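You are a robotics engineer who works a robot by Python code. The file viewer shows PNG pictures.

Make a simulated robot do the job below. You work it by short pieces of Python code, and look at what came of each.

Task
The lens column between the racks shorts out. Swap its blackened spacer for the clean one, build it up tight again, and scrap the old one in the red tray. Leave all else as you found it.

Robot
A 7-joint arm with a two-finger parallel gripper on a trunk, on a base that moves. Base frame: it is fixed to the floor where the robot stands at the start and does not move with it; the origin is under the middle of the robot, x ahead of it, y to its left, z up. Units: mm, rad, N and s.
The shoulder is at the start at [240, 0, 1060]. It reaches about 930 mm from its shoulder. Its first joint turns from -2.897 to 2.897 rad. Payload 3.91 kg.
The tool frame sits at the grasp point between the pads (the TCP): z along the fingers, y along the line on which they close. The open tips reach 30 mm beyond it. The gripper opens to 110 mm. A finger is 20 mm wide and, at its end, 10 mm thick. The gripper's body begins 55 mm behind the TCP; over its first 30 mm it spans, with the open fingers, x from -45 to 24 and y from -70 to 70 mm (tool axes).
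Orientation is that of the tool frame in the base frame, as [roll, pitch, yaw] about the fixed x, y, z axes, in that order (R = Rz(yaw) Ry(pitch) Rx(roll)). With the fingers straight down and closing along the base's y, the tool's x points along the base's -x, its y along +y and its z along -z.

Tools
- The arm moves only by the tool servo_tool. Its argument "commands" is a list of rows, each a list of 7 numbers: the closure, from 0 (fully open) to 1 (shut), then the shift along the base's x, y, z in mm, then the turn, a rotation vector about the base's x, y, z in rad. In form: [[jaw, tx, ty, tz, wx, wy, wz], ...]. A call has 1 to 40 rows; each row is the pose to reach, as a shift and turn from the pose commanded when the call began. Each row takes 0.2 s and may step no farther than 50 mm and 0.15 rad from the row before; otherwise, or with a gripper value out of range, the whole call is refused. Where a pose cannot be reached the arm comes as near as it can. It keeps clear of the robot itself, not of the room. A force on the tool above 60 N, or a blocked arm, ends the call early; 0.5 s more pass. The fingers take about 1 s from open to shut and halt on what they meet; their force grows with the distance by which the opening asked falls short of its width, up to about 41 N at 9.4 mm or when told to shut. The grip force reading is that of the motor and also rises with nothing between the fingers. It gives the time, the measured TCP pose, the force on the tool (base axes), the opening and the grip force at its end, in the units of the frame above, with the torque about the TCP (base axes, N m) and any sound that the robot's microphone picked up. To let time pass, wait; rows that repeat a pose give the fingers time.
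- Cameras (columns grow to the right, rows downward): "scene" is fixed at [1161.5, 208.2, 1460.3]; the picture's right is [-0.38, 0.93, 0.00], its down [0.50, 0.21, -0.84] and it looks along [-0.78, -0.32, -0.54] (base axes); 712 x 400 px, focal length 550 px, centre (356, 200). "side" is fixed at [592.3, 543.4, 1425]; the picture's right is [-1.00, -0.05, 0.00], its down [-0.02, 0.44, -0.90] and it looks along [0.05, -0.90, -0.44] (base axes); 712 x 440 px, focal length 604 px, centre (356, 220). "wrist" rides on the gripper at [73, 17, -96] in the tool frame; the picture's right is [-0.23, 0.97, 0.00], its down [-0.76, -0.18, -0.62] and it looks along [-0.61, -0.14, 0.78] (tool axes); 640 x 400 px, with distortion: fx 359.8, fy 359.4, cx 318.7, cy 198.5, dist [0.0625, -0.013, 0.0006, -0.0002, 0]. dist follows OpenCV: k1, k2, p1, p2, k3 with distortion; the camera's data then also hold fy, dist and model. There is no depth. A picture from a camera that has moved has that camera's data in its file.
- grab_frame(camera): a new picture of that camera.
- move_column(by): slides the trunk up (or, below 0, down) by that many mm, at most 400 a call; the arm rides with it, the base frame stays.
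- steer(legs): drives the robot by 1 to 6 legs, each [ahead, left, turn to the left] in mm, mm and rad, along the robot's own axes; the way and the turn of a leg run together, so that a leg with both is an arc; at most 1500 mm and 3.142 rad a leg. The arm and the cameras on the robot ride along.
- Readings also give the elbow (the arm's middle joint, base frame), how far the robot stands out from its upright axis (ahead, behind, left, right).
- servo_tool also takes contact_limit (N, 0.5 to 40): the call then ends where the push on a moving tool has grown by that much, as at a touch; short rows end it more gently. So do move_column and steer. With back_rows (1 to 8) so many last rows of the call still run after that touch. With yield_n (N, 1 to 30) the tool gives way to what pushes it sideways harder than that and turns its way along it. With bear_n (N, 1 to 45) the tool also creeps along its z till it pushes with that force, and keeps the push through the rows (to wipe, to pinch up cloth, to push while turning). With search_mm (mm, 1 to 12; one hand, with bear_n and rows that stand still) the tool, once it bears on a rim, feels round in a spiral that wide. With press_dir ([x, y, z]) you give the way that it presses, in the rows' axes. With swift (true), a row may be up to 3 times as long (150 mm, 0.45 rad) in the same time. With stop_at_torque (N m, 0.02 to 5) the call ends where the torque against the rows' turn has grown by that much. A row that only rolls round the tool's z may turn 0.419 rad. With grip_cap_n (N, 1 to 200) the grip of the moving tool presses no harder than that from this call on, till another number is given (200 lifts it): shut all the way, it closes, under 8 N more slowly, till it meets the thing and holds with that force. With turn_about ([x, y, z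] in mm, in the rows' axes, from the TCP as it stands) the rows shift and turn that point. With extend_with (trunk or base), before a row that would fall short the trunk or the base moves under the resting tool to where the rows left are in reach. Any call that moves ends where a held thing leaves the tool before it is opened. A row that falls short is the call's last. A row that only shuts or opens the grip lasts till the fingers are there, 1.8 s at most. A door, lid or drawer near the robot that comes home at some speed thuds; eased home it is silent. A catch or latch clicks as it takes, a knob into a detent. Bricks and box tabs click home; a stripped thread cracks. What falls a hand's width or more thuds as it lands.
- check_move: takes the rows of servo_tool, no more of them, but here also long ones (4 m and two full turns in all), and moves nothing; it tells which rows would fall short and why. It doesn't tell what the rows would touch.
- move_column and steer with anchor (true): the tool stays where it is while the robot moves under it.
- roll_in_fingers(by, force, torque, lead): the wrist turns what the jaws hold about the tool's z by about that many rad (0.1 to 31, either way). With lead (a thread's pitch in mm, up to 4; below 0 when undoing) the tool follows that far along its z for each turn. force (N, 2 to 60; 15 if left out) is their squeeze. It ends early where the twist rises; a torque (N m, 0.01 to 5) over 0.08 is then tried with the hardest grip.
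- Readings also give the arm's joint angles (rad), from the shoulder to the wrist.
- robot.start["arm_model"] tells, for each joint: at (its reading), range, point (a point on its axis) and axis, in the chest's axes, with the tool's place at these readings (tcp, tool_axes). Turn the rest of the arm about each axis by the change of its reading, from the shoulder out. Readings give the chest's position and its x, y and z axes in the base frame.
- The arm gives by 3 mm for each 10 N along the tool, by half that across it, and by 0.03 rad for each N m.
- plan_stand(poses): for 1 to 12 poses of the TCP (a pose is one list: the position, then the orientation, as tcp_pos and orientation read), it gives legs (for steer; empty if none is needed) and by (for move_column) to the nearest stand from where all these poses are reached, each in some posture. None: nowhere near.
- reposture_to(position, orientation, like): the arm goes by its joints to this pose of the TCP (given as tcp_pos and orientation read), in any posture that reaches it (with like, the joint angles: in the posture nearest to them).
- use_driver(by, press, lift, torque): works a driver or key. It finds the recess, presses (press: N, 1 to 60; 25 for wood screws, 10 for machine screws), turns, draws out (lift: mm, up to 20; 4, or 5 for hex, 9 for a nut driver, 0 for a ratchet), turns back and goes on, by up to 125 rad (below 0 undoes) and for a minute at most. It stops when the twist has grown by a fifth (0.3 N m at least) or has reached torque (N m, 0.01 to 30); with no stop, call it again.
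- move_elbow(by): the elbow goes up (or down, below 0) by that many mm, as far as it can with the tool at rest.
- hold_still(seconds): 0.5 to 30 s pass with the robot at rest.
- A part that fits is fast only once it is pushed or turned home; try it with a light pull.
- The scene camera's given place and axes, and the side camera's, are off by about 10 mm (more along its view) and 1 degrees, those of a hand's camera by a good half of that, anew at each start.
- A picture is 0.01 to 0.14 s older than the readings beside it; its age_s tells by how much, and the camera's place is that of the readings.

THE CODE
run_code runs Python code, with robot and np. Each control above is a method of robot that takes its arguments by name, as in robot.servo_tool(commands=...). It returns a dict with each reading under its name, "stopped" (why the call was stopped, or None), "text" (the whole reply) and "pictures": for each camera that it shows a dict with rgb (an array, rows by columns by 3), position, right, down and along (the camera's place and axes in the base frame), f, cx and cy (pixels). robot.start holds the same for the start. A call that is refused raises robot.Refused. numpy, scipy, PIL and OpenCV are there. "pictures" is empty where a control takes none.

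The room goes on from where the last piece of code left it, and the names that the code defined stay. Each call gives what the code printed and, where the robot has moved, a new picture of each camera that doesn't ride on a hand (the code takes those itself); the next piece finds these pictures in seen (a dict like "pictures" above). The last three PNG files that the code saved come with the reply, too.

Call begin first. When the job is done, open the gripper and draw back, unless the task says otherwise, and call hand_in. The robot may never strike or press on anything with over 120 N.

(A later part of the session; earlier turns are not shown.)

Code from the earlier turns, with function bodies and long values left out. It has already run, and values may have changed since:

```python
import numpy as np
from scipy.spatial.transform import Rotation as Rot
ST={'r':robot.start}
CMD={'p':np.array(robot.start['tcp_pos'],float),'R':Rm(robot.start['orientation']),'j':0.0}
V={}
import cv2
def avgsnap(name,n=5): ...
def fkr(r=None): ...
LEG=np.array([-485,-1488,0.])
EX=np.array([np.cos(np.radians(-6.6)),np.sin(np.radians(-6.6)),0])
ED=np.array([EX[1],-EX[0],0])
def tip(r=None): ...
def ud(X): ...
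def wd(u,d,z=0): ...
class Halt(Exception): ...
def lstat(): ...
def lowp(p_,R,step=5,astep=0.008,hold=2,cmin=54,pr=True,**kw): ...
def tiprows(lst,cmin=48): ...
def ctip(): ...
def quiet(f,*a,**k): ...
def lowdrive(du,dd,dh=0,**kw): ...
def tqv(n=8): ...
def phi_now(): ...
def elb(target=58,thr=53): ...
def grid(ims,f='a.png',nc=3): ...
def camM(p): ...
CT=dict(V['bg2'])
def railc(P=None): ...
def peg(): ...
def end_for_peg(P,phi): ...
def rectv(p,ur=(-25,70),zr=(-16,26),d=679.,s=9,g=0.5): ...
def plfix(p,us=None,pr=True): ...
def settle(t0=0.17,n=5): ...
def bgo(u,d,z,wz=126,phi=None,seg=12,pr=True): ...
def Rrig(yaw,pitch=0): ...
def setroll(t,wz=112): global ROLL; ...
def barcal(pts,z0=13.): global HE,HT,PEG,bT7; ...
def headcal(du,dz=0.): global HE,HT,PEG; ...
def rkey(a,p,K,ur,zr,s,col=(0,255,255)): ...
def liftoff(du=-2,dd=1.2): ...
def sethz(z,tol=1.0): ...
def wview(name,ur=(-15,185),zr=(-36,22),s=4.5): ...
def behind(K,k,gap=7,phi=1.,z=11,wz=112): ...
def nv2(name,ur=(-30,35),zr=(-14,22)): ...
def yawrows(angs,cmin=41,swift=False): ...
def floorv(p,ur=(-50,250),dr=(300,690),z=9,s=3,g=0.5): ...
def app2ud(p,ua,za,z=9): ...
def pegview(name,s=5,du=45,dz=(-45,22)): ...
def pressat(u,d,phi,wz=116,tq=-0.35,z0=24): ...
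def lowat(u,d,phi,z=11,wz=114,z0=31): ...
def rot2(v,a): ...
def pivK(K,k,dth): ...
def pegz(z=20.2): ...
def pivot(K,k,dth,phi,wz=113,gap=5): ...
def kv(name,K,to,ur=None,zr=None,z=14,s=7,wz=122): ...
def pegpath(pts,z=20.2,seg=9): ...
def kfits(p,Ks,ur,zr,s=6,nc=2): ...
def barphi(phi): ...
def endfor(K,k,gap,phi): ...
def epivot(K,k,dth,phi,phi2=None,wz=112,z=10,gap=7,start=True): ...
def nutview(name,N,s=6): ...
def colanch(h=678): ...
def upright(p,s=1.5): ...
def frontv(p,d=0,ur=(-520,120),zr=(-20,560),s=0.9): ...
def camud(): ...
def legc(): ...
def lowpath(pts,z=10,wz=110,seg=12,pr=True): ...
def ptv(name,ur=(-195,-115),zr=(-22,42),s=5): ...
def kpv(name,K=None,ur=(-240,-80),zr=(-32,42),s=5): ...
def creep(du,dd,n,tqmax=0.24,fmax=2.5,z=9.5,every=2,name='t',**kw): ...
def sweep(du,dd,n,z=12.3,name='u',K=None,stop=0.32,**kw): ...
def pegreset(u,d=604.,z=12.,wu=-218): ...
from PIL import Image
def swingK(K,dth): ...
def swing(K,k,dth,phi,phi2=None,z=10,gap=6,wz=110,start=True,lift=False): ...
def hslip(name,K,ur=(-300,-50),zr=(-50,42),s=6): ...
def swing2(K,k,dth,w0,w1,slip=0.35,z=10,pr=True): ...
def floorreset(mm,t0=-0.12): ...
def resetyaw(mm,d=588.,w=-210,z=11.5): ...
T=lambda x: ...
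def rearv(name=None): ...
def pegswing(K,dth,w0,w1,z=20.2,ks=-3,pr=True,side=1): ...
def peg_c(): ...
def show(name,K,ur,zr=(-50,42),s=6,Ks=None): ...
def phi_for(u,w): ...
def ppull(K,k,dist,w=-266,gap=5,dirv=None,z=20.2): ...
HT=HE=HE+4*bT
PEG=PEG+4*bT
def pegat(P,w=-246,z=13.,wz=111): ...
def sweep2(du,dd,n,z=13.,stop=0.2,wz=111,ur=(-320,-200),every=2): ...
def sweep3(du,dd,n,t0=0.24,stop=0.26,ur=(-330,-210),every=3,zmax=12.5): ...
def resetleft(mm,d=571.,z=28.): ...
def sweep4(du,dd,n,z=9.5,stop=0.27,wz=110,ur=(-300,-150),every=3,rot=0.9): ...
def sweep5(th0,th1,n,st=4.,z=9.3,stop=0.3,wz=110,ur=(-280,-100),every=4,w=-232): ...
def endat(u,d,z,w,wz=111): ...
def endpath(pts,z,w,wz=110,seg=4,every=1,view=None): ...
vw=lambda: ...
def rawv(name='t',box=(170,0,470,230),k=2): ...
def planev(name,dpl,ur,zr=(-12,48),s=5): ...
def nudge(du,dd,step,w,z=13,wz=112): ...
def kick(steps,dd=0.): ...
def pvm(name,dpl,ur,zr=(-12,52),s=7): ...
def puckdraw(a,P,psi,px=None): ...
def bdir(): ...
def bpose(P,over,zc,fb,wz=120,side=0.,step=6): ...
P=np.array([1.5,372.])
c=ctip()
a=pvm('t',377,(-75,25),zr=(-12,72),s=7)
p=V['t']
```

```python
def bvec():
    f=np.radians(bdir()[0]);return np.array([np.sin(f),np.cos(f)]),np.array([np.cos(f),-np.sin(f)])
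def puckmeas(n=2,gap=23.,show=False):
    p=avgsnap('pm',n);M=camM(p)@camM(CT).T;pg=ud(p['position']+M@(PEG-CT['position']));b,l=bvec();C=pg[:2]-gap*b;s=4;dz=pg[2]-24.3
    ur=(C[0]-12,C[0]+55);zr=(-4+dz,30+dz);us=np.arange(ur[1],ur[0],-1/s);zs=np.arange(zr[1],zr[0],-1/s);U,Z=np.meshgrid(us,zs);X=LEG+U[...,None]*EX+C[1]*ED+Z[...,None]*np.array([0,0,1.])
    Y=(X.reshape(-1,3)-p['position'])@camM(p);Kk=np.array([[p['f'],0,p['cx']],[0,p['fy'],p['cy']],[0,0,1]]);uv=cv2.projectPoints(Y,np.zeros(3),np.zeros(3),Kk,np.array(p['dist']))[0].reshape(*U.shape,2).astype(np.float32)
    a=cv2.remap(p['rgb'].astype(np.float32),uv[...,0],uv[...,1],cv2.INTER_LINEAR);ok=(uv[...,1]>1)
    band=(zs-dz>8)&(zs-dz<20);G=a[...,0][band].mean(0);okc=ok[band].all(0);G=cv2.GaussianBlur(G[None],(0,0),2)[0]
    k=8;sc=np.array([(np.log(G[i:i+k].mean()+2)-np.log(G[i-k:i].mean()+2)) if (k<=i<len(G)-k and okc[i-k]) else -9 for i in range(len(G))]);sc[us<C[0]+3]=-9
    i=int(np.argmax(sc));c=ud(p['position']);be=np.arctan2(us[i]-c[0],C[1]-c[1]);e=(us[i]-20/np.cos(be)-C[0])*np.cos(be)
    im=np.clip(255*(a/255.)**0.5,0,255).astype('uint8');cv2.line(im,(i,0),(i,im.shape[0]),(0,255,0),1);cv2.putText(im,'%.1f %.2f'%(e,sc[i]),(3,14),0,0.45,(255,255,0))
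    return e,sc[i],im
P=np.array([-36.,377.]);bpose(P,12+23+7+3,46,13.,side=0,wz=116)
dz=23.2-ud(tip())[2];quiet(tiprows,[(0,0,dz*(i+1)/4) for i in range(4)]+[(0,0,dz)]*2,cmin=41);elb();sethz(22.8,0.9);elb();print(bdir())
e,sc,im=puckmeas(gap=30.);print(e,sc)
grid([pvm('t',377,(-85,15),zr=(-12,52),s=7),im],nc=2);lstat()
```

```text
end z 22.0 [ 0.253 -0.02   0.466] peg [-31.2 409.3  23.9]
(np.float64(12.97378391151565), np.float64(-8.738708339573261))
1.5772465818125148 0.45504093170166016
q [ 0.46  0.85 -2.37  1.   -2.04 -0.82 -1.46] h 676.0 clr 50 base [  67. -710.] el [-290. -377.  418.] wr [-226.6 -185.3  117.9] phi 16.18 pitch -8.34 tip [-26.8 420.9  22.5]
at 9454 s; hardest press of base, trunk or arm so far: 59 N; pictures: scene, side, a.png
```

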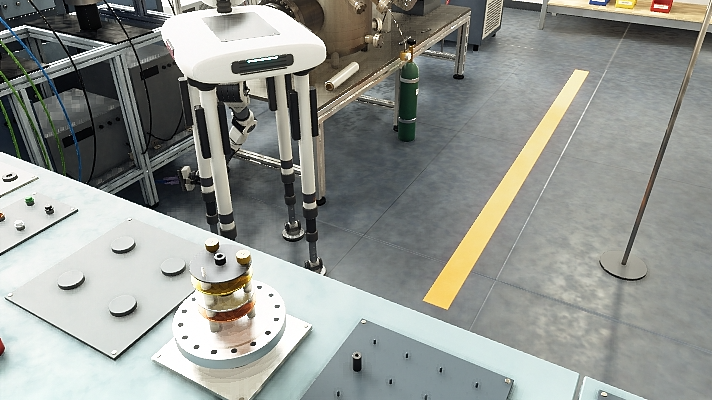

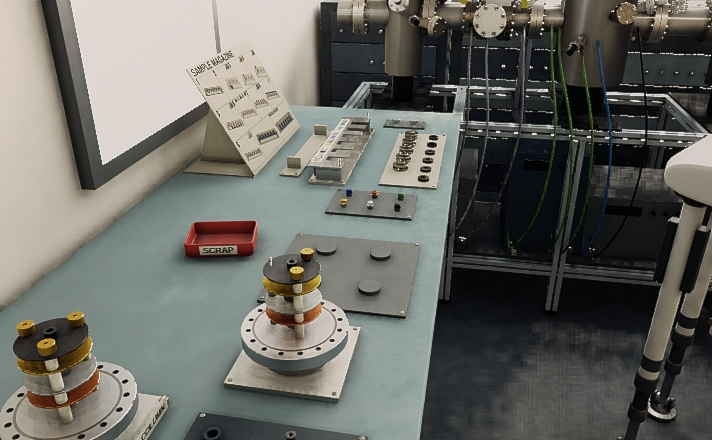

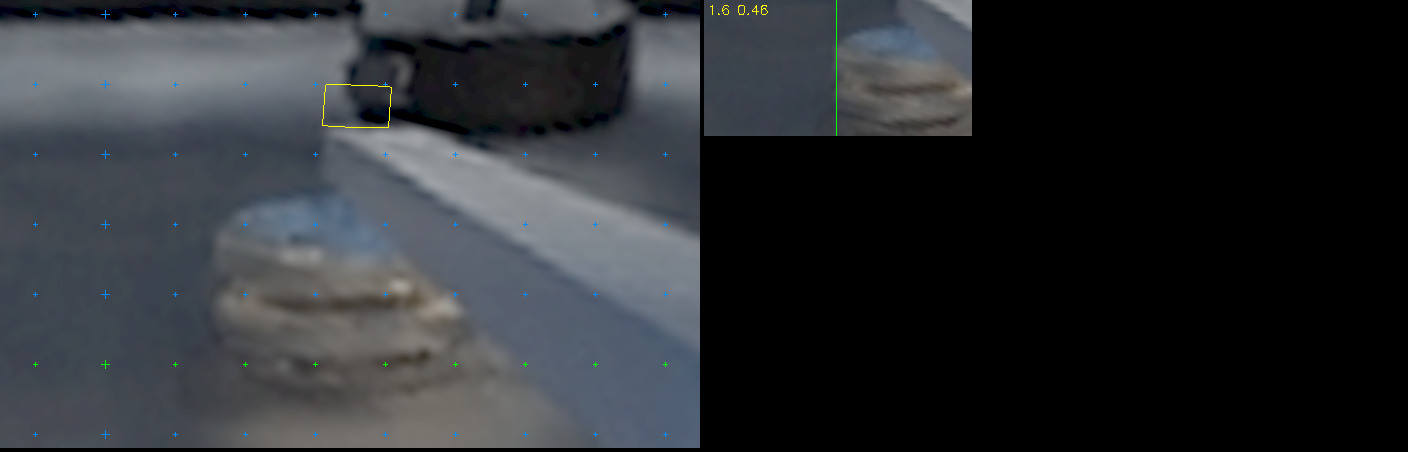

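```python
headcal(-3,0)
def bstep(fwd,lat,dz=0.,k=3):
    b,l=bvec();v=fwd*b+lat*l;quiet(tiprows,[(*(v*(i+1)/k),dz*(i+1)/k) for i in range(k)]+[(*v,dz)],cmin=41);elb()
bstep(0,3,3);bstep(9,0,0);bstep(0,0,-2);print(tqv(2),ud(tip()))
e,sc,im=puckmeas(gap=32.);print(e,sc)
grid([pvm('t',377,(-85,15),zr=(-12,52),s=7),im],nc=2);lstat()
```

```text
[0.283 0.    0.056] [-26.9832871  429.3988401   27.48902481]
1.3561234199050827 0.3904995918273926
q [ 0.39  0.87 -2.41  0.99 -1.93 -0.86 -1.49] h 675.4 clr 56 base [  67. -710.] el [-285. -359.  424.] wr [-222.2 -178.8  118.5] phi 16.01 pitch -7.92 tip [-27.  429.4  27.5]
at 9461 s; hardest press of base, trunk or arm so far: 59 N; pictures: scene, side, a.png
```

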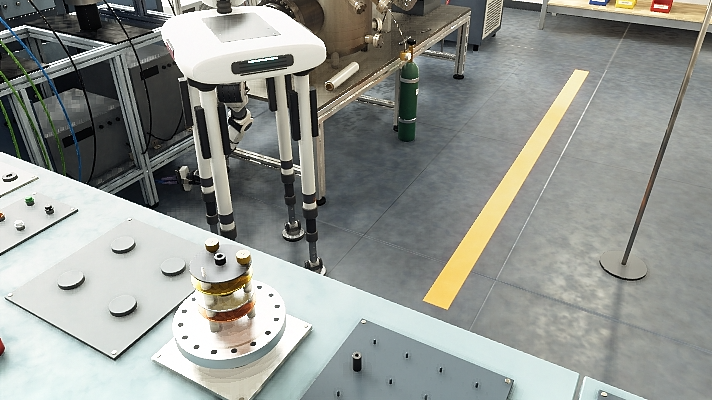

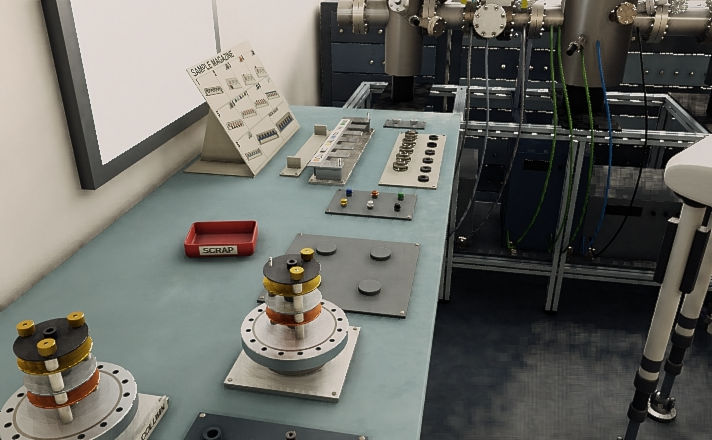

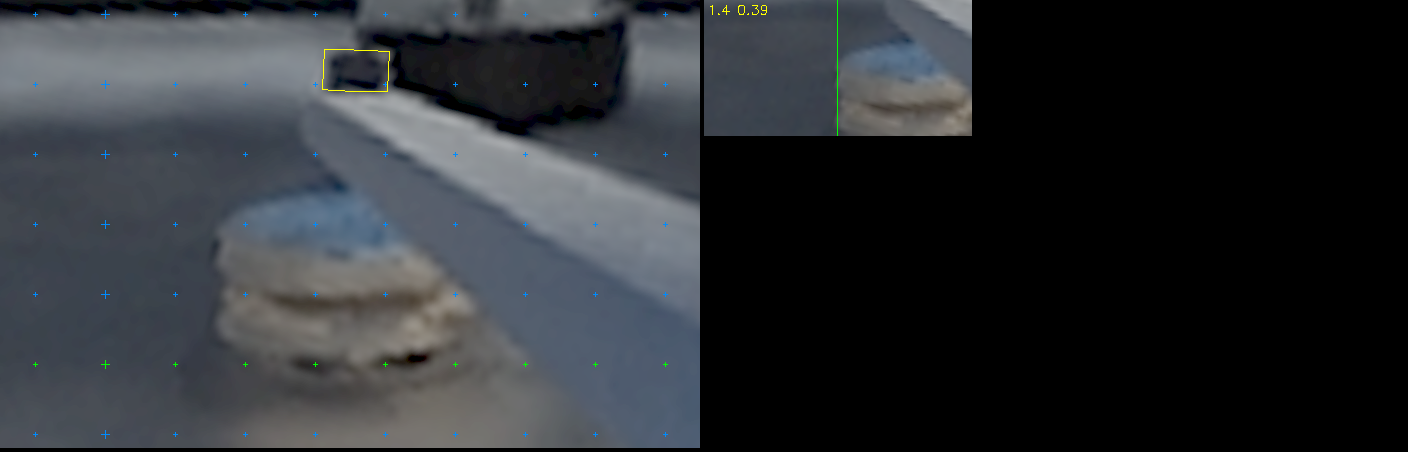

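```python
LINE=(np.array([-36.,380.]),13.)
def puckpull(n,z=22.4,st=8.,gap0=0.,lim=-332):
    ims=[];gap=23+gap0
    for i in range(n):
        e,sc,im=puckmeas(gap=gap);ims.append(im);b,l=bvec();pg=peg()[:2];C=pg-gap*b+e*l
        if sc<0.15 or abs(e)>17: print('lost?',e,sc);break
        al=np.arcsin(np.clip(e/23,-.9,.9));f=np.radians(LINE[1]);lat=(C-LINE[0])@np.array([np.cos(f),-np.sin(f)]);ad=np.clip(-0.006*lat+np.radians(bdir()[0]-LINE[1]),-0.18,0.18)
        y=np.clip(17*(al-ad)+st*np.tan(al)*(gap<26),-12,12);zz=ud(tip())[2];ez=z-zz;dz=np.clip(0.6*ez*(abs(ez)>0.7),-3,3)
        bstep(-st,y,dz,k=2);gap=max(23,gap-st);print('%.0f,%.0f e%.1f z%.1f|'%(*C,e,zz),end=' ')
        if ud(fkr()[0][3])[0]<lim or ST['r']['joint angles'][3]>1.3: print('range');break
    print();e,sc,im=puckmeas();ims.append(im);b,l=bvec();C=peg()[:2]-23*b+e*l;print('puck',C.round(1),'e %.1f'%e,tqv(1));return C,ims
sethz(22.4,0.9);elb()
C,ims=puckpull(10,gap0=10); grid(ims,nc=6); lstat()
```

```text
end z 20.4 [ 0.148  0.03  -0.344] peg [-29.6 417.5  22.3]
-34,384 e3.1 z19.5| -35,386 e-0.3 z21.3| -34,380 e-0.3 z19.8| -37,373 e0.1 z23.8| -40,365 e-0.4 z20.6| -41,358 e0.4 z22.9| -42,348 e0.6 z22.4| -42,341 e-1.6 z22.9| -46,332 e-0.6 z20.8| -45,324 e1.4 z23.0| 
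puck [-48.3 317.9] e 0.1 [ 0.291 -0.03  -0.013]
q [ 0.63  0.9  -2.55  1.19 -2.   -0.87 -1.58] h 677.6 clr 54 base [  67. -710.] el [-323. -418.  431.] wr [-236.5 -255.4  116.9] phi 16.12 pitch -8.38 tip [-40.2 351.7  20.7]
at 9482 s; hardest press of base, trunk or arm so far: 59 N; pictures: scene, side, a.png
```

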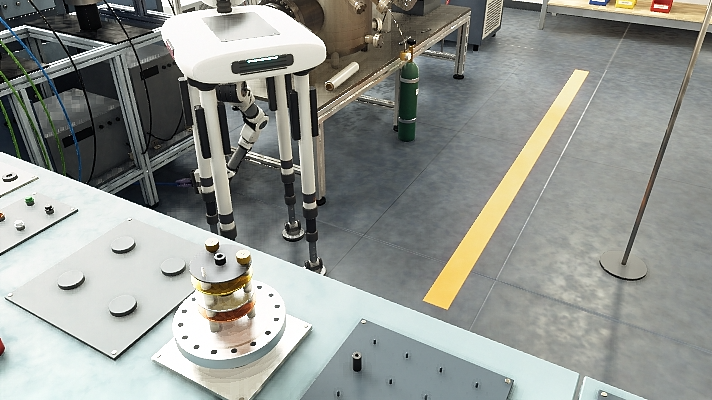

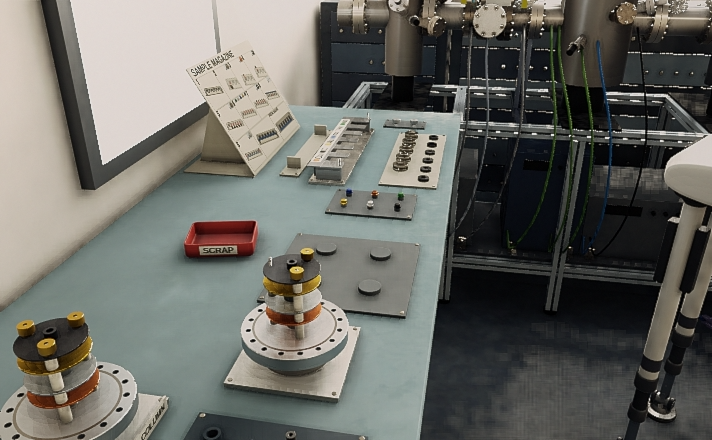

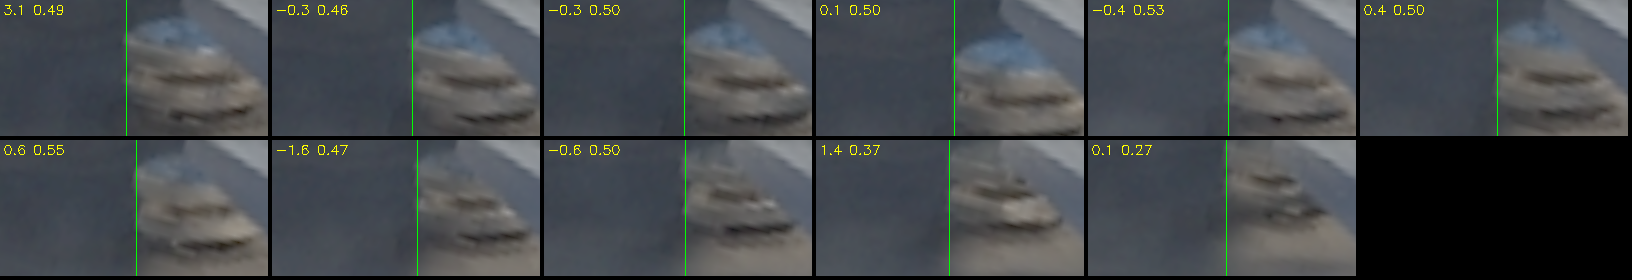

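```python
def pucksee(name,dpl,uc):
    a=pvm(name,dpl,(uc-50,uc+50),zr=(-15,50),s=7);px=V['px']
    return a
def flatdraw(a,P):
    px=V['px']
    for z,R_,col in((20,20,(0,255,0)),(6,20,(0,255,255))):
        cv2.polylines(a,[np.array([px(wd(P[0]+R_*np.cos(q),P[1]+R_*np.sin(q),z)) for q in np.arange(0,6.29,0.2)],np.int32)],True,col,1)
    return a
bstep(0,0,9);bstep(0,-25,0)
a=pucksee('t',355,-42);grid([a,flatdraw(a.copy(),(-41,355))],nc=2);print(ud(V['t']['position']));lstat()
```

```text
[-148.99635303 -182.78615041  128.9       ]
q [ 0.64  0.91 -2.54  1.14 -2.06 -0.9  -1.51] h 676.0 clr 54 base [  67. -710.] el [-325. -417.  432.] wr [-260.2 -251.   115.9] phi 16.01 pitch -7.44 tip [-64.8 357.9  30.2]
at 9486 s; hardest press of base, trunk or arm so far: 59 N; pictures: scene, side, a.png
```

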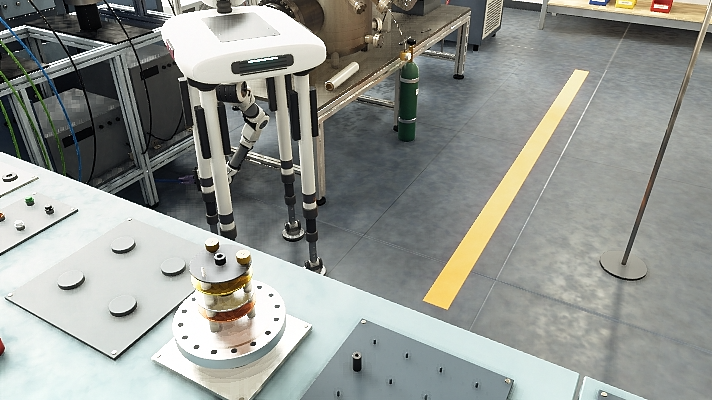

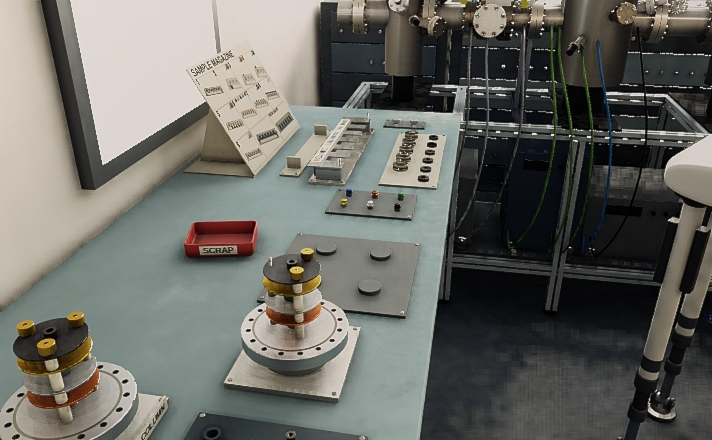

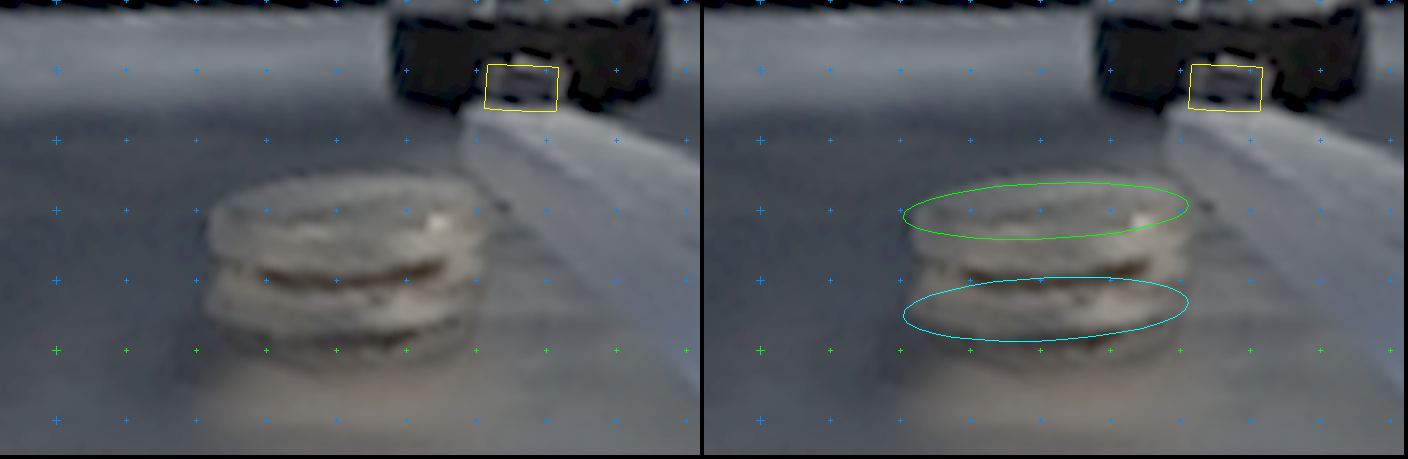

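```python
def groove(im):
    g=im[:,150:200].astype(float).mean((1,2));g=cv2.GaussianBlur(g[None],(0,0),1.5)[0];sc=np.array([min(g[max(i-9,0)],g[min(i+9,len(g)-1)])-g[i] for i in range(len(g))])
    c=[i for i in range(12,112) if sc[i]>4 and sc[i]>=sc[i-6:i+7].max()];return c[0] if c else -1
print([groove(i) for i in ims])
def hook(P,z=20.,fb=None,wz=116):
    fb=LINE[1] if fb is None else fb
    if ctip()[2]<29: bstep(2,0,31-ctip()[2])
    bpose(P,12+23+3+13,37,fb,wz=wz);dz=z+2.5-ud(tip())[2];bstep(0,0,dz,k=4)
def basemove(du,dd):
    if ctip()[2]<29: bstep(2,0,32-ctip()[2])
    colanch(678);elb(thr=52);quiet(lowdrive,du,dd,contact_limit=15);elb()
def puckpull(n,z=20.,st=8.,gap0=0.,lim=-330):
    ims=[];gap=23+gap0;bad=0
    for i in range(n):
        e,sc,im=puckmeas(gap=gap);b,l=bvec();pg=peg()[:2];gy=groove(im);cv2.putText(im,'%d'%gy,(3,30),0,0.45,(255,255,0));ims.append(im)
        if sc<0.15 or abs(e)>17: print('lost?',e,sc);break
        bad=bad+1 if (0<gy<66 and gap==23) else 0
        if bad>=2: print('behind');break
        C=pg-gap*b+e*l;al=np.arcsin(np.clip(e/23,-.9,.9));f=np.radians(LINE[1]);lat=(C-LINE[0])@np.array([np.cos(f),-np.sin(f)]);ad=np.clip(-0.006*lat+np.radians(bdir()[0]-LINE[1]),-0.18,0.18)
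        y=np.clip(17*(al-ad)+st*np.tan(al)*(gap<26),-12,12);zz=ud(tip())[2];ez=z-zz;dz=np.clip(0.6*ez*(abs(ez)>0.5),-3,2)
        bstep(-st,y,dz,k=2);gap=max(23,gap-st);print('%.0f,%.0f e%.0f z%.1f|'%(*C,e,zz),end=' ')
        if ud(fkr()[0][3])[0]<lim or ST['r']['joint angles'][3]>1.25: print('range');break
    print();e,sc,im=puckmeas();gy=groove(im);cv2.putText(im,'%d'%gy,(3,30),0,0.45,(255,255,0));ims.append(im);b,l=bvec();C=peg()[:2]-(23-(max(0,74-gy)*1.1 if gy>0 else 0))*b+e*l;print('puck',C.round(1),'e %.1f'%e,gy,tqv(1));return C,ims
c=ctip();bstep(40,0,3);basemove(40,-85);lstat()
hook((-41.5,357));lstat()
C,ims=puckpull(18,gap0=13); grid(ims,nc=7); lstat()
```

```text
[41, 45, 45, 80, 83, 78, 71, 43, 37, 52, 40]
q [ 0.54  0.89 -2.46  1.06 -2.03 -0.88 -1.48] h 673.5 clr 53 base [ 106. -793.] el [-271. -476.  426.] wr [-212.  -297.4  116.6] phi 15.68 pitch -6.99 tip [-19.8 313.3  35.9]
q [ 0.1   0.86 -2.45  0.54 -1.86 -1.   -1.16] h 673.5 clr 54 base [ 106. -793.] el [-191. -393.  418.] wr [-231.7 -200.3  114.8] phi 16.60 pitch -7.83 tip [-30.2 406.   24.8]
-39,359 e2 z24.8| -40,359 e0 z22.5| -42,357 e-0 z22.2| -41,349 e-1 z20.8| behind

puck [-36.9 380.1] e -1.4 38 [ 0.018 -0.02  -0.002]
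q [ 0.3   0.85 -2.35  0.72 -2.08 -0.92 -1.23] h 673.9 clr 53 base [ 106. -793.] el [-226. -425.  418.] wr [-236.8 -231.   114.8] phi 16.50 pitch -8.15 tip [-36.5 375.2  21.2]
at 9507 s; hardest press of base, trunk or arm so far: 59 N; pictures: scene, side, a.png
```

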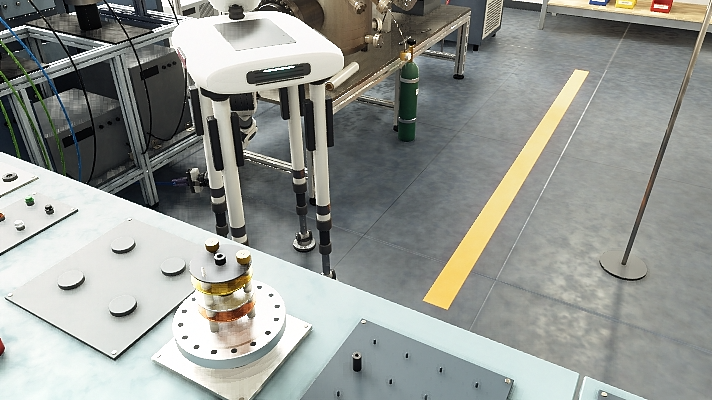

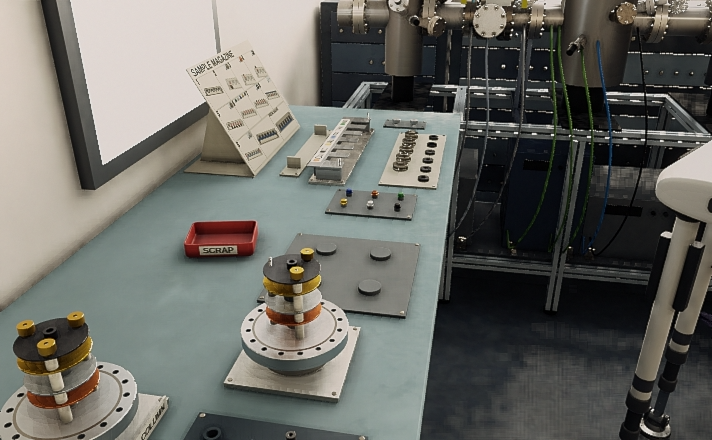

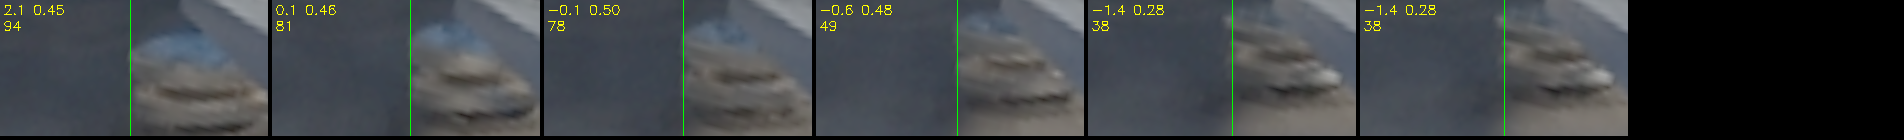

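```python
a=pucksee('t',341,-44);grid([a,flatdraw(a.copy(),(-44,341))],nc=2);print(tqv(2),peg())
```

```text
[-0.003 -0.03  -0.46 ] [-39.27460149 363.6462958   23.0346138 ]
at 9508 s; hardest press of base, trunk or arm so far: 59 N; pictures: scene, side, a.png
```

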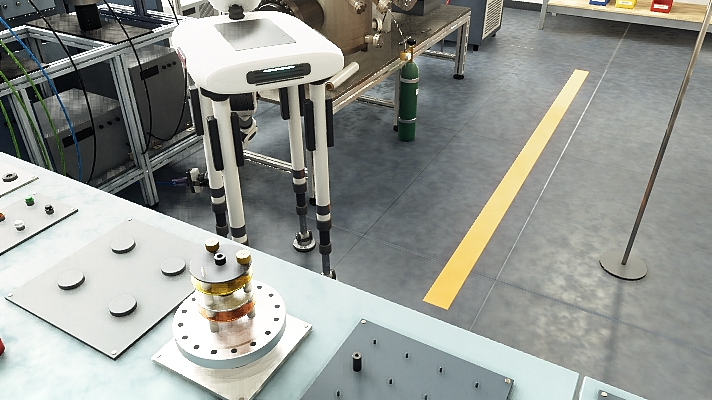

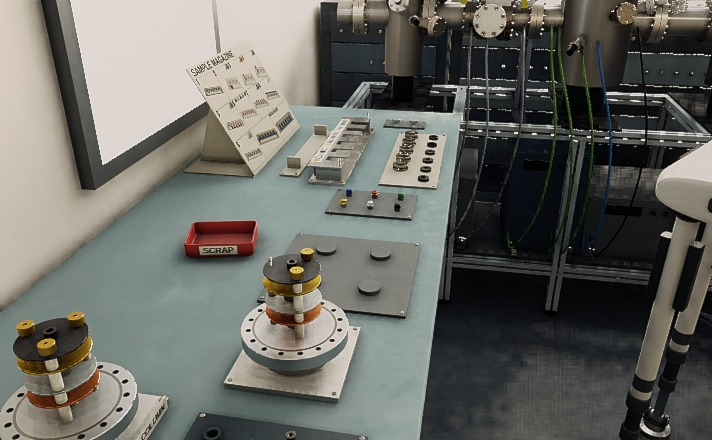

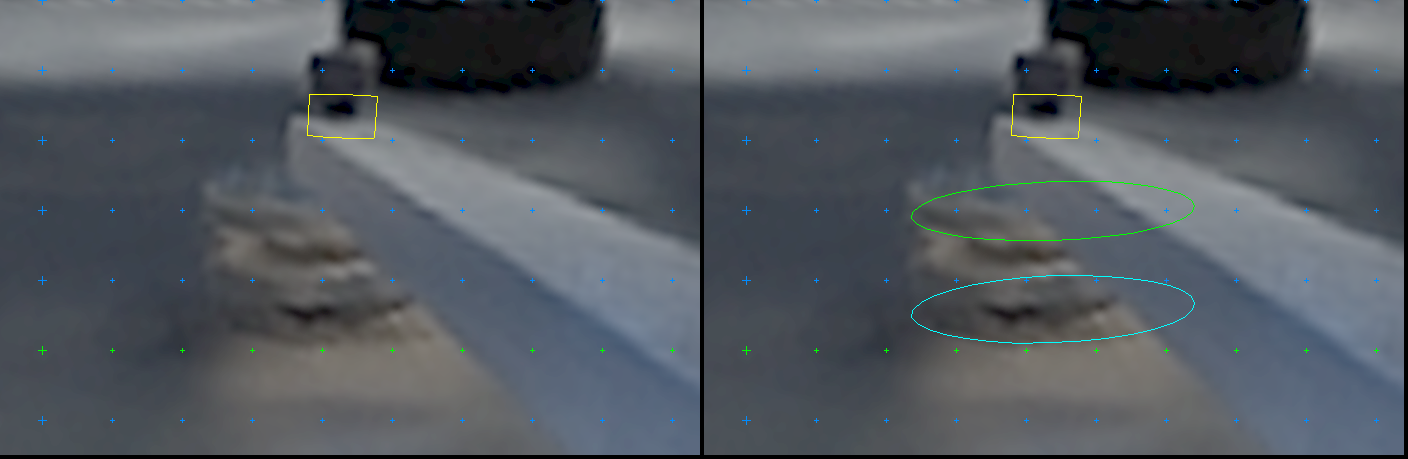

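```python
bstep(0,0,12,k=4)
bpose((-77,352),30,36,7.,wz=114);dz=11.5-ud(tip())[2];bstep(0,0,dz,k=6);sethz(10.5,1.2);elb();print(bdir(),legc())
def floorlook(name,ur,dr,s=2.2,z=0):
    V[name]=p=plfix(avgsnap(name,4),pr=False);return floorv(p,ur,dr,z=z,s=s)
a0=pvm('t',352,(-150,-50),zr=(-15,45),s=5)
for u,w in((-110,-232),(-150,-250),(-188,-268)):
    endpath([(u,382)],10.3,w,wz=114,seg=14)
bstep(0,10,0);bstep(0,22,0)
a1=pvm('t',355,(-250,-130),zr=(-15,45),s=5);grid([a0,a1,rawv()],nc=3);lstat();print(ud(V['t']['position']))
```

```text
end z 10.7 [ 0.281 -0.01   0.091] peg [-76.3 370.4  12.4]
(np.float64(6.976630391318709), np.float64(-9.59622084001424)) 170.8202587531851
-84,381 0.30/0.01| -99,382 0.16/-0.01| -112,383 0.03/-0.02| 
-126,382 0.08/0.00| -136,381 0.31/0.03| -151,382 0.30/-0.01| 
-164,383 0.34/0.00| -177,382 0.30/-0.03| -187,383 0.31/-0.01| 
q [ 0.39  0.86 -2.37  0.83 -1.87 -0.86 -1.4 ] h 673.5 clr 53 base [ 106. -793.] el [-244. -443.  420.] wr [-238.7 -250.8  115.9] phi 5.84 pitch -9.09 tip [-154.1  380.4   11.8]
[-140.00342519 -162.48523297  124.9       ]
at 9551 s; hardest press of base, trunk or arm so far: 59 N; pictures: scene, side, a.png
```

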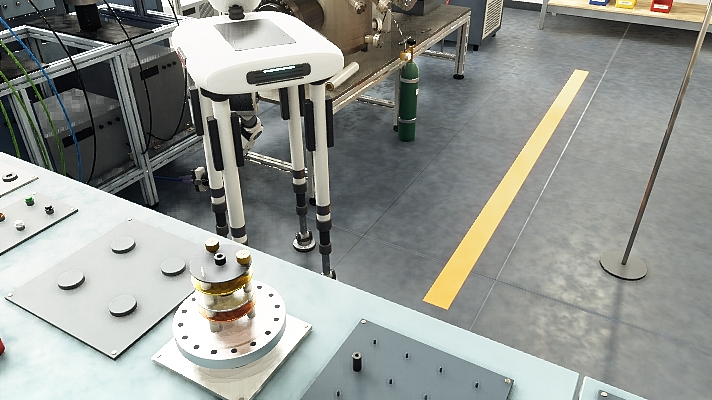

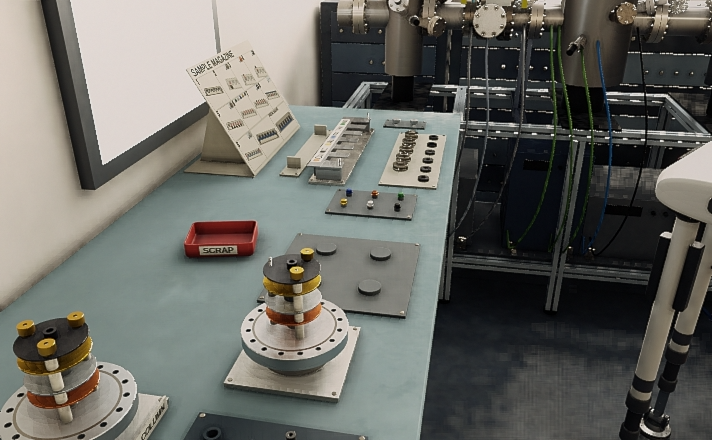

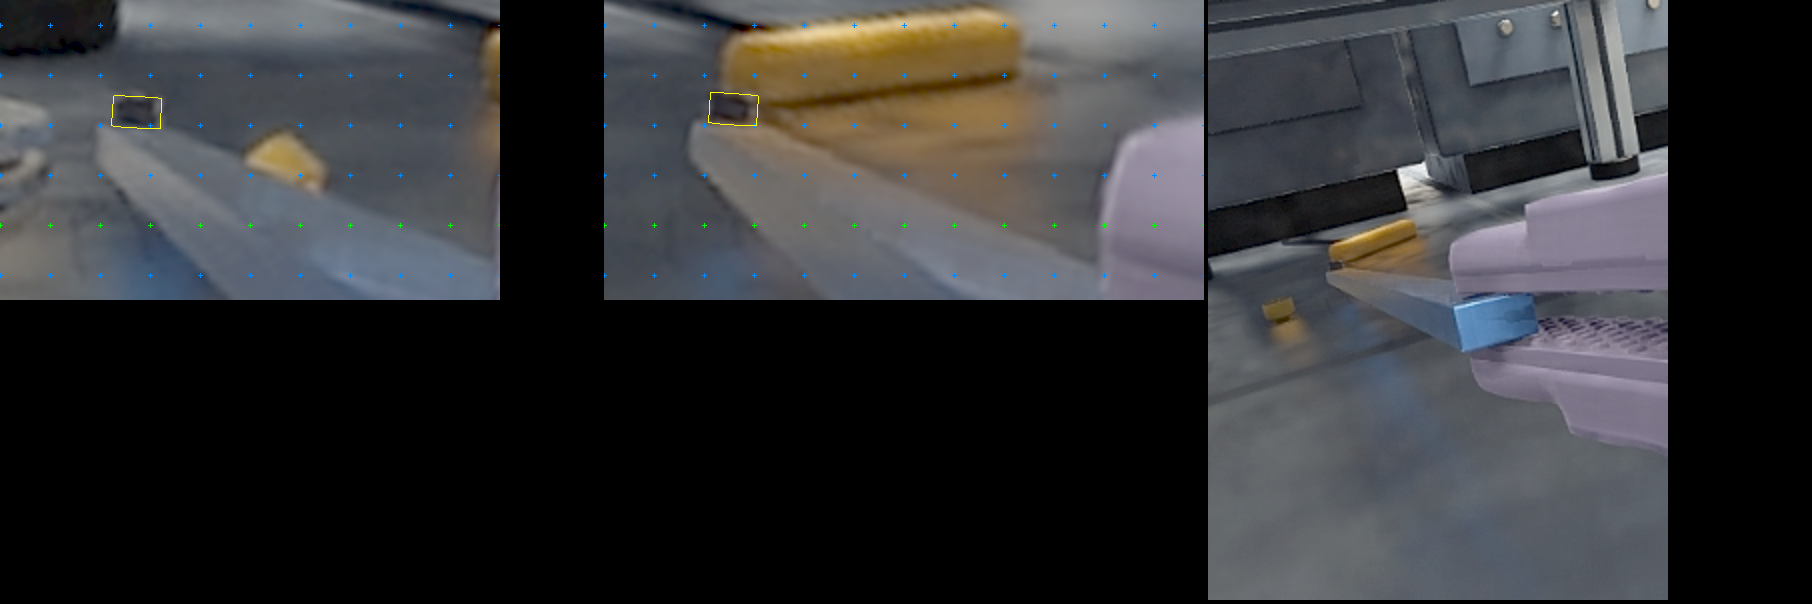

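```python
def nutdraw(a,P):
    px=V['px']
    for z,R_,col in((14,9,(0,255,0)),(4,9,(0,255,255))):
        cv2.polylines(a,[np.array([px(wd(P[0]+R_*np.cos(q),P[1]+R_*np.sin(q),z)) for q in np.arange(0,6.29,0.3)],np.int32)],True,col,1)
    return a
def nutfind(p,P,R_=70):
    """top of the yellow blob near P: returns u,d of the nut"""
    s=4;c=ud(p['position']);ur=(P[0]-R_,P[0]+R_);zr=(-30,40);a=rectv(p,ur,zr,d=float(P[1]),s=s,g=1.);I=a.astype(float);m=((I[...,0]-I[...,2])>0.45*I[...,0])&(I[...,0]>25)&(I[...,1]>0.6*I[...,0])
    m=cv2.morphologyEx(m.astype('uint8'),cv2.MORPH_OPEN,np.ones((5,5)));n,lab,st_,cen=cv2.connectedComponentsWithStats(m);out=[]
    for i in range(1,n):
        x,y,w,h,A=st_[i]
        if 12*s<w<26*s and A>60*s*s:
            top=(lab==i)[y:y+8*s];xs=np.nonzero(top.any(0))[0];up=ur[1]-(xs.min()+xs.max())/2/s;zp=zr[1]-y/s;df=c[1]+(P[1]-c[1])*(c[2]-14)/(c[2]-zp);d=df-9;out.append((c[0]+(up-c[0])*(d-c[1])/(P[1]-c[1]),d,(xs.max()-xs.min())/s))
    return np.round(out,1)
a=pvm('t',345,(-160,-70),zr=(-15,35),s=9); print(nutfind(V['t'],(-110,345))); grid([a,nutdraw(a.copy(),(-112,345))],nc=2)
```

```text
[[-171.7  397.6   22. ]
 [-114.5  333.7   16.2]]
at 9551 s; hardest press of base, trunk or arm so far: 59 N; pictures: a.png
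```

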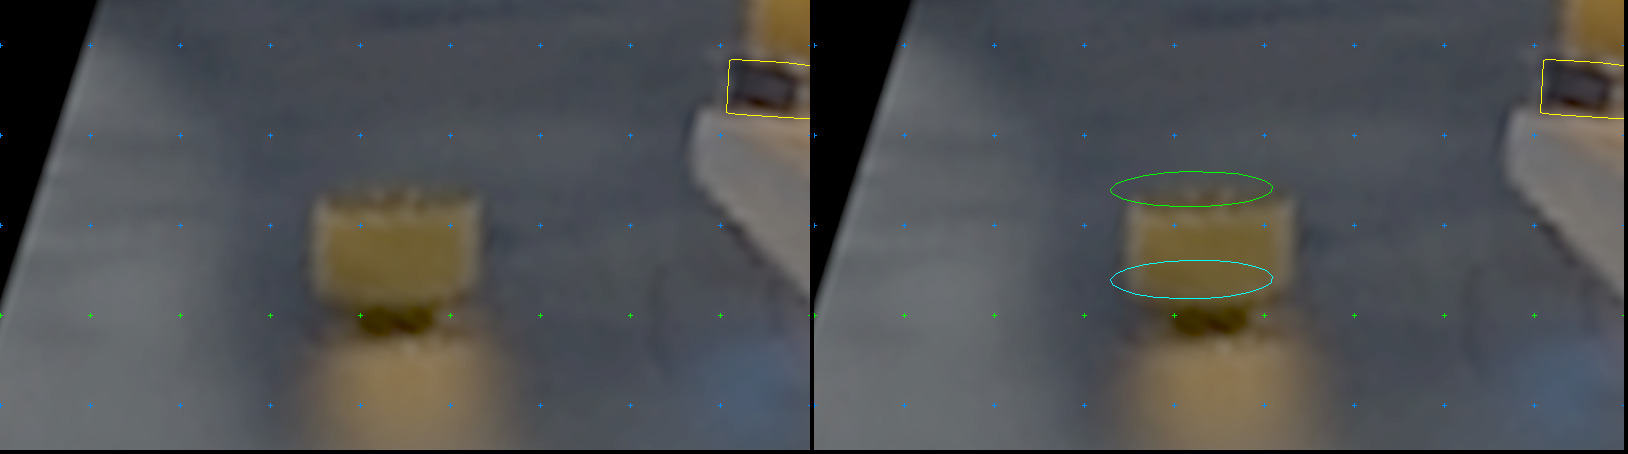

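```python
bstep(0,0,24,k=5)
bpose((-84,342),26,36,4.,wz=114);dz=10-ud(tip())[2];bstep(0,0,dz,k=6);sethz(8.8,1.0);elb()
for u,w in((-115,-205),(-155,-232),(-200,-262)):
    endpath([(u,368)],8.8,w,wz=114,seg=14)
bstep(0,8,0);bstep(0,0,26,k=5);bstep(0,-55,0,k=8)
a=pvm('t',342,(-265,-165),zr=(-15,35),s=8);print(nutfind(V['t'],(-215,342)));grid([a,rawv()],nc=2);lstat()
```

```text
end z 8.9 [ 0.33  -0.02  -0.277] peg [-82.9 356.1  11.3]
-91,367 0.31/-0.01| -104,368 0.31/0.02| -112,368 0.28/0.06| 
-129,368 0.29/0.03| -142,367 0.30/0.00| -154,367 0.31/0.06| 
-166,367 0.28/0.08| -179,368 0.35/0.02| -188,367 0.28/0.04| -200,367 0.29/0.01| 
[[-169.9  488.1   21. ]
 [-249.2  469.3   15.5]]
q [ 0.43  0.87 -2.4   0.68 -1.95 -0.96 -1.23] h 671.7 clr 52 base [ 106. -793.] el [-252. -451.  420.] wr [-308.7 -269.1  114.4] phi 3.90 pitch -7.12 tip [-245.3  367.8   32.3]
at 9603 s; hardest press of base, trunk or arm so far: 59 N; pictures: scene, side, a.png
```

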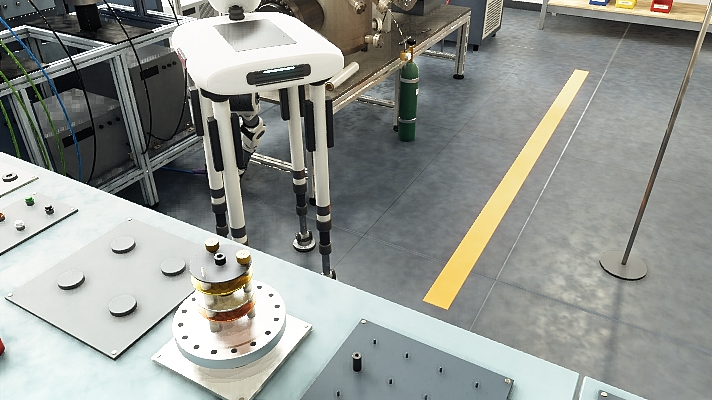

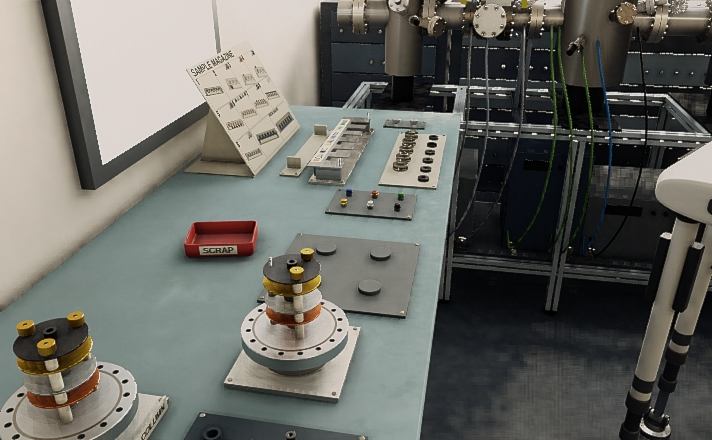

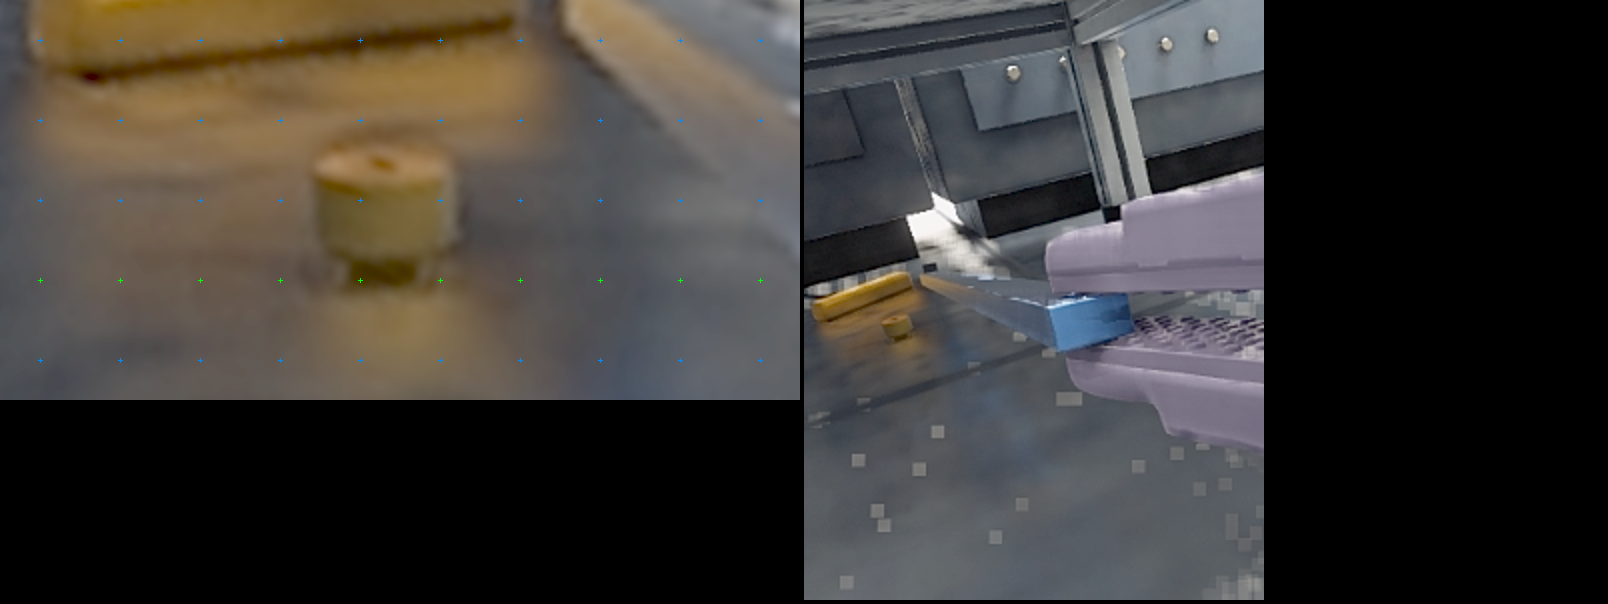

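```python
quiet(bgo,-150,372,40,116,phi_for(-150,-228),seg=25,pr=False);basemove(-20,150);lstat()
quiet(bgo,-32,520,46,116,phi_for(-32,-216),seg=22,pr=False);elb();print(legc(),bdir())
b,l=bvec();c=ctip();t=(548-c[1])/b[1];quiet(bgo,-29,548,46,114,phi_for(-29,-214),seg=15,pr=False);elb();lstat();print(legc(),railc(),bdir())
grid([pvm('t',555,(-80,20),zr=(5,75),s=7),rearv('t')],nc=2)
```

```text
q [ 0.46  0.9  -2.41  0.95 -1.82 -0.89 -1.5 ] h 669.1 clr 55 base [  89. -647.] el [-280. -308.  424.] wr [-249.4 -118.2  117. ] phi 5.34 pitch -6.65 tip [-169.9  517.5   40.1]
59.037752727923525 (np.float64(11.139987390165013), np.float64(-6.866506858049271))
q [ 0.22  0.87 -2.35  0.78 -1.91 -0.92 -1.34] h 667.7 clr 54 base [  89. -647.] el [-234. -261.  417.] wr [-213.4  -65.3  114.7] phi 15.01 pitch -5.79 tip [-28.  549.1  47.6]
51.523165511051204 89.20057429741021 (np.float64(11.360695216194962), np.float64(-6.6881641259279485))
at 9631 s; hardest press of base, trunk or arm so far: 59 N; pictures: scene, side, a.png
```

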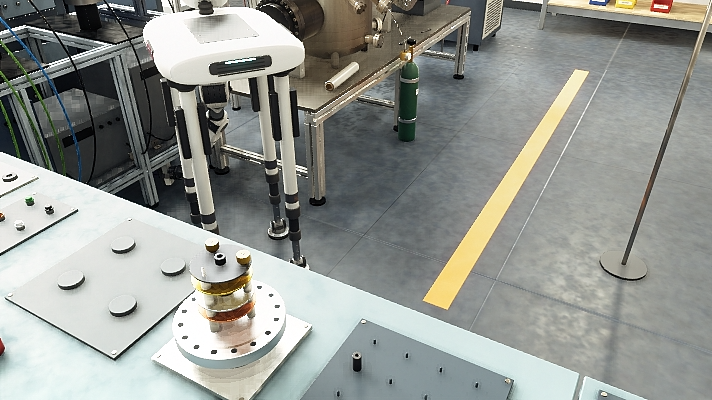

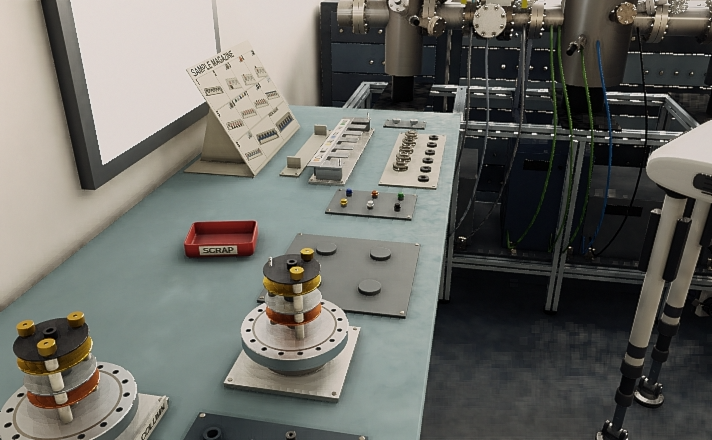

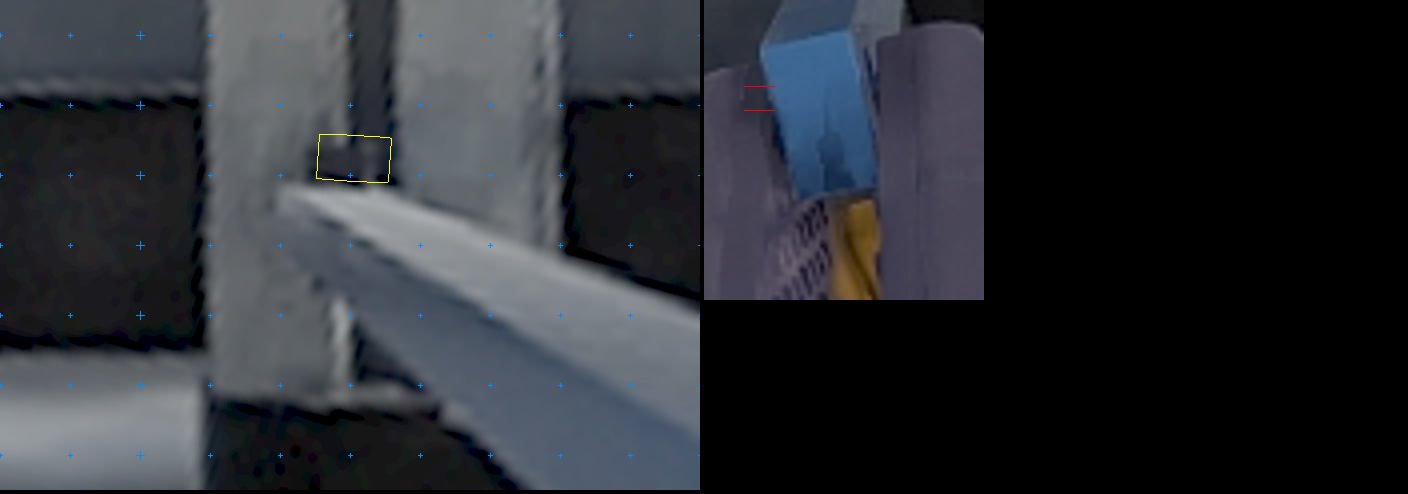

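```python
bstep(-45,0,-14,k=8);basemove(-20,42)
F=np.array([-34.,581])-26.5*np.array([np.sin(.297),np.cos(.297)])
bpose(F,-9,30,17.,wz=112);bstep(0,0,9-ud(tip())[2],k=6)
for i in range(8):
    t=tqv(1)
    if t[0]<0.07: break
    bstep(0,0,-3 if t[0]>0.22 else -1.5,k=2)
print(t,bdir());lstat();print(legc(),railc())
def cap(n):
    r=robot.servo_tool(commands=[[1.0,0,0,0,0,0,0]]*5,grip_cap_n=n);ST['r']=r;print('cap',n,r['opening'],r['grip force'] if 'grip force' in r else [k for k in r if 'grip' in k])
def turnabout(pt,a):
    n=int(np.ceil(abs(a)/4.5))
    for i in range(n):
        X=CMD['p']+CMD['R'].apply(pt);R=CMD['R']*Rot.from_euler('y',a/n,degrees=True);quiet(lowp,X-R.apply(pt),R,step=4,astep=0.016,hold=2,cmin=41);elb()
        if legc()<42 or railc()<42: raise Halt('frame')
BW=CMD['R'].apply(HE-np.array([7,0,24.]));BW/=np.linalg.norm(BW);r0=rearv()
cap(5);turnabout(np.array([5,0,24.]),-17.5);lstat();print(legc(),railc(),tqv(1));r1=rearv()
grid([r0,r1,rawv()],nc=3)
```

```text
q [ 0.35  0.88 -2.42  0.9  -1.92 -0.91 -1.42] h 679.1 clr 61 base [  89. -647.] el [-259. -286.  428.] wr [-222.  -107.3  115.8] phi 14.79 pitch -7.27 tip [-39.5 505.9  32. ]
[ 0.024 -0.02   0.217] (np.float64(16.959624761137356), np.float64(-10.553939654956988))
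q [ 0.25  0.84 -2.38  0.62 -2.14 -0.98 -1.12] h 677.7 clr 52 base [  70. -601.] el [-252. -231.  418.] wr [-287.2  -40.7  110.6] phi 20.73 pitch -9.60 tip [-43.6 546.6   0.8]
118.59528311127377 70.09797736371782
cap 5 8.1 ['gripper_force']
q [ 0.38  0.86 -2.39  0.95 -1.67 -0.82 -1.66] h 677.6 clr 54 base [  70. -601.] el [-280. -253.  424.] wr [-224.1  -67.4  117.7] phi 3.27 pitch -10.75 tip [-168.3  563.4   -5.8]
77.26241913436866 88.96082456824574 [ 0.037  0.    -0.59 ]
at 9665 s; hardest press of base, trunk or arm so far: 59 N; pictures: scene, side, a.png
```

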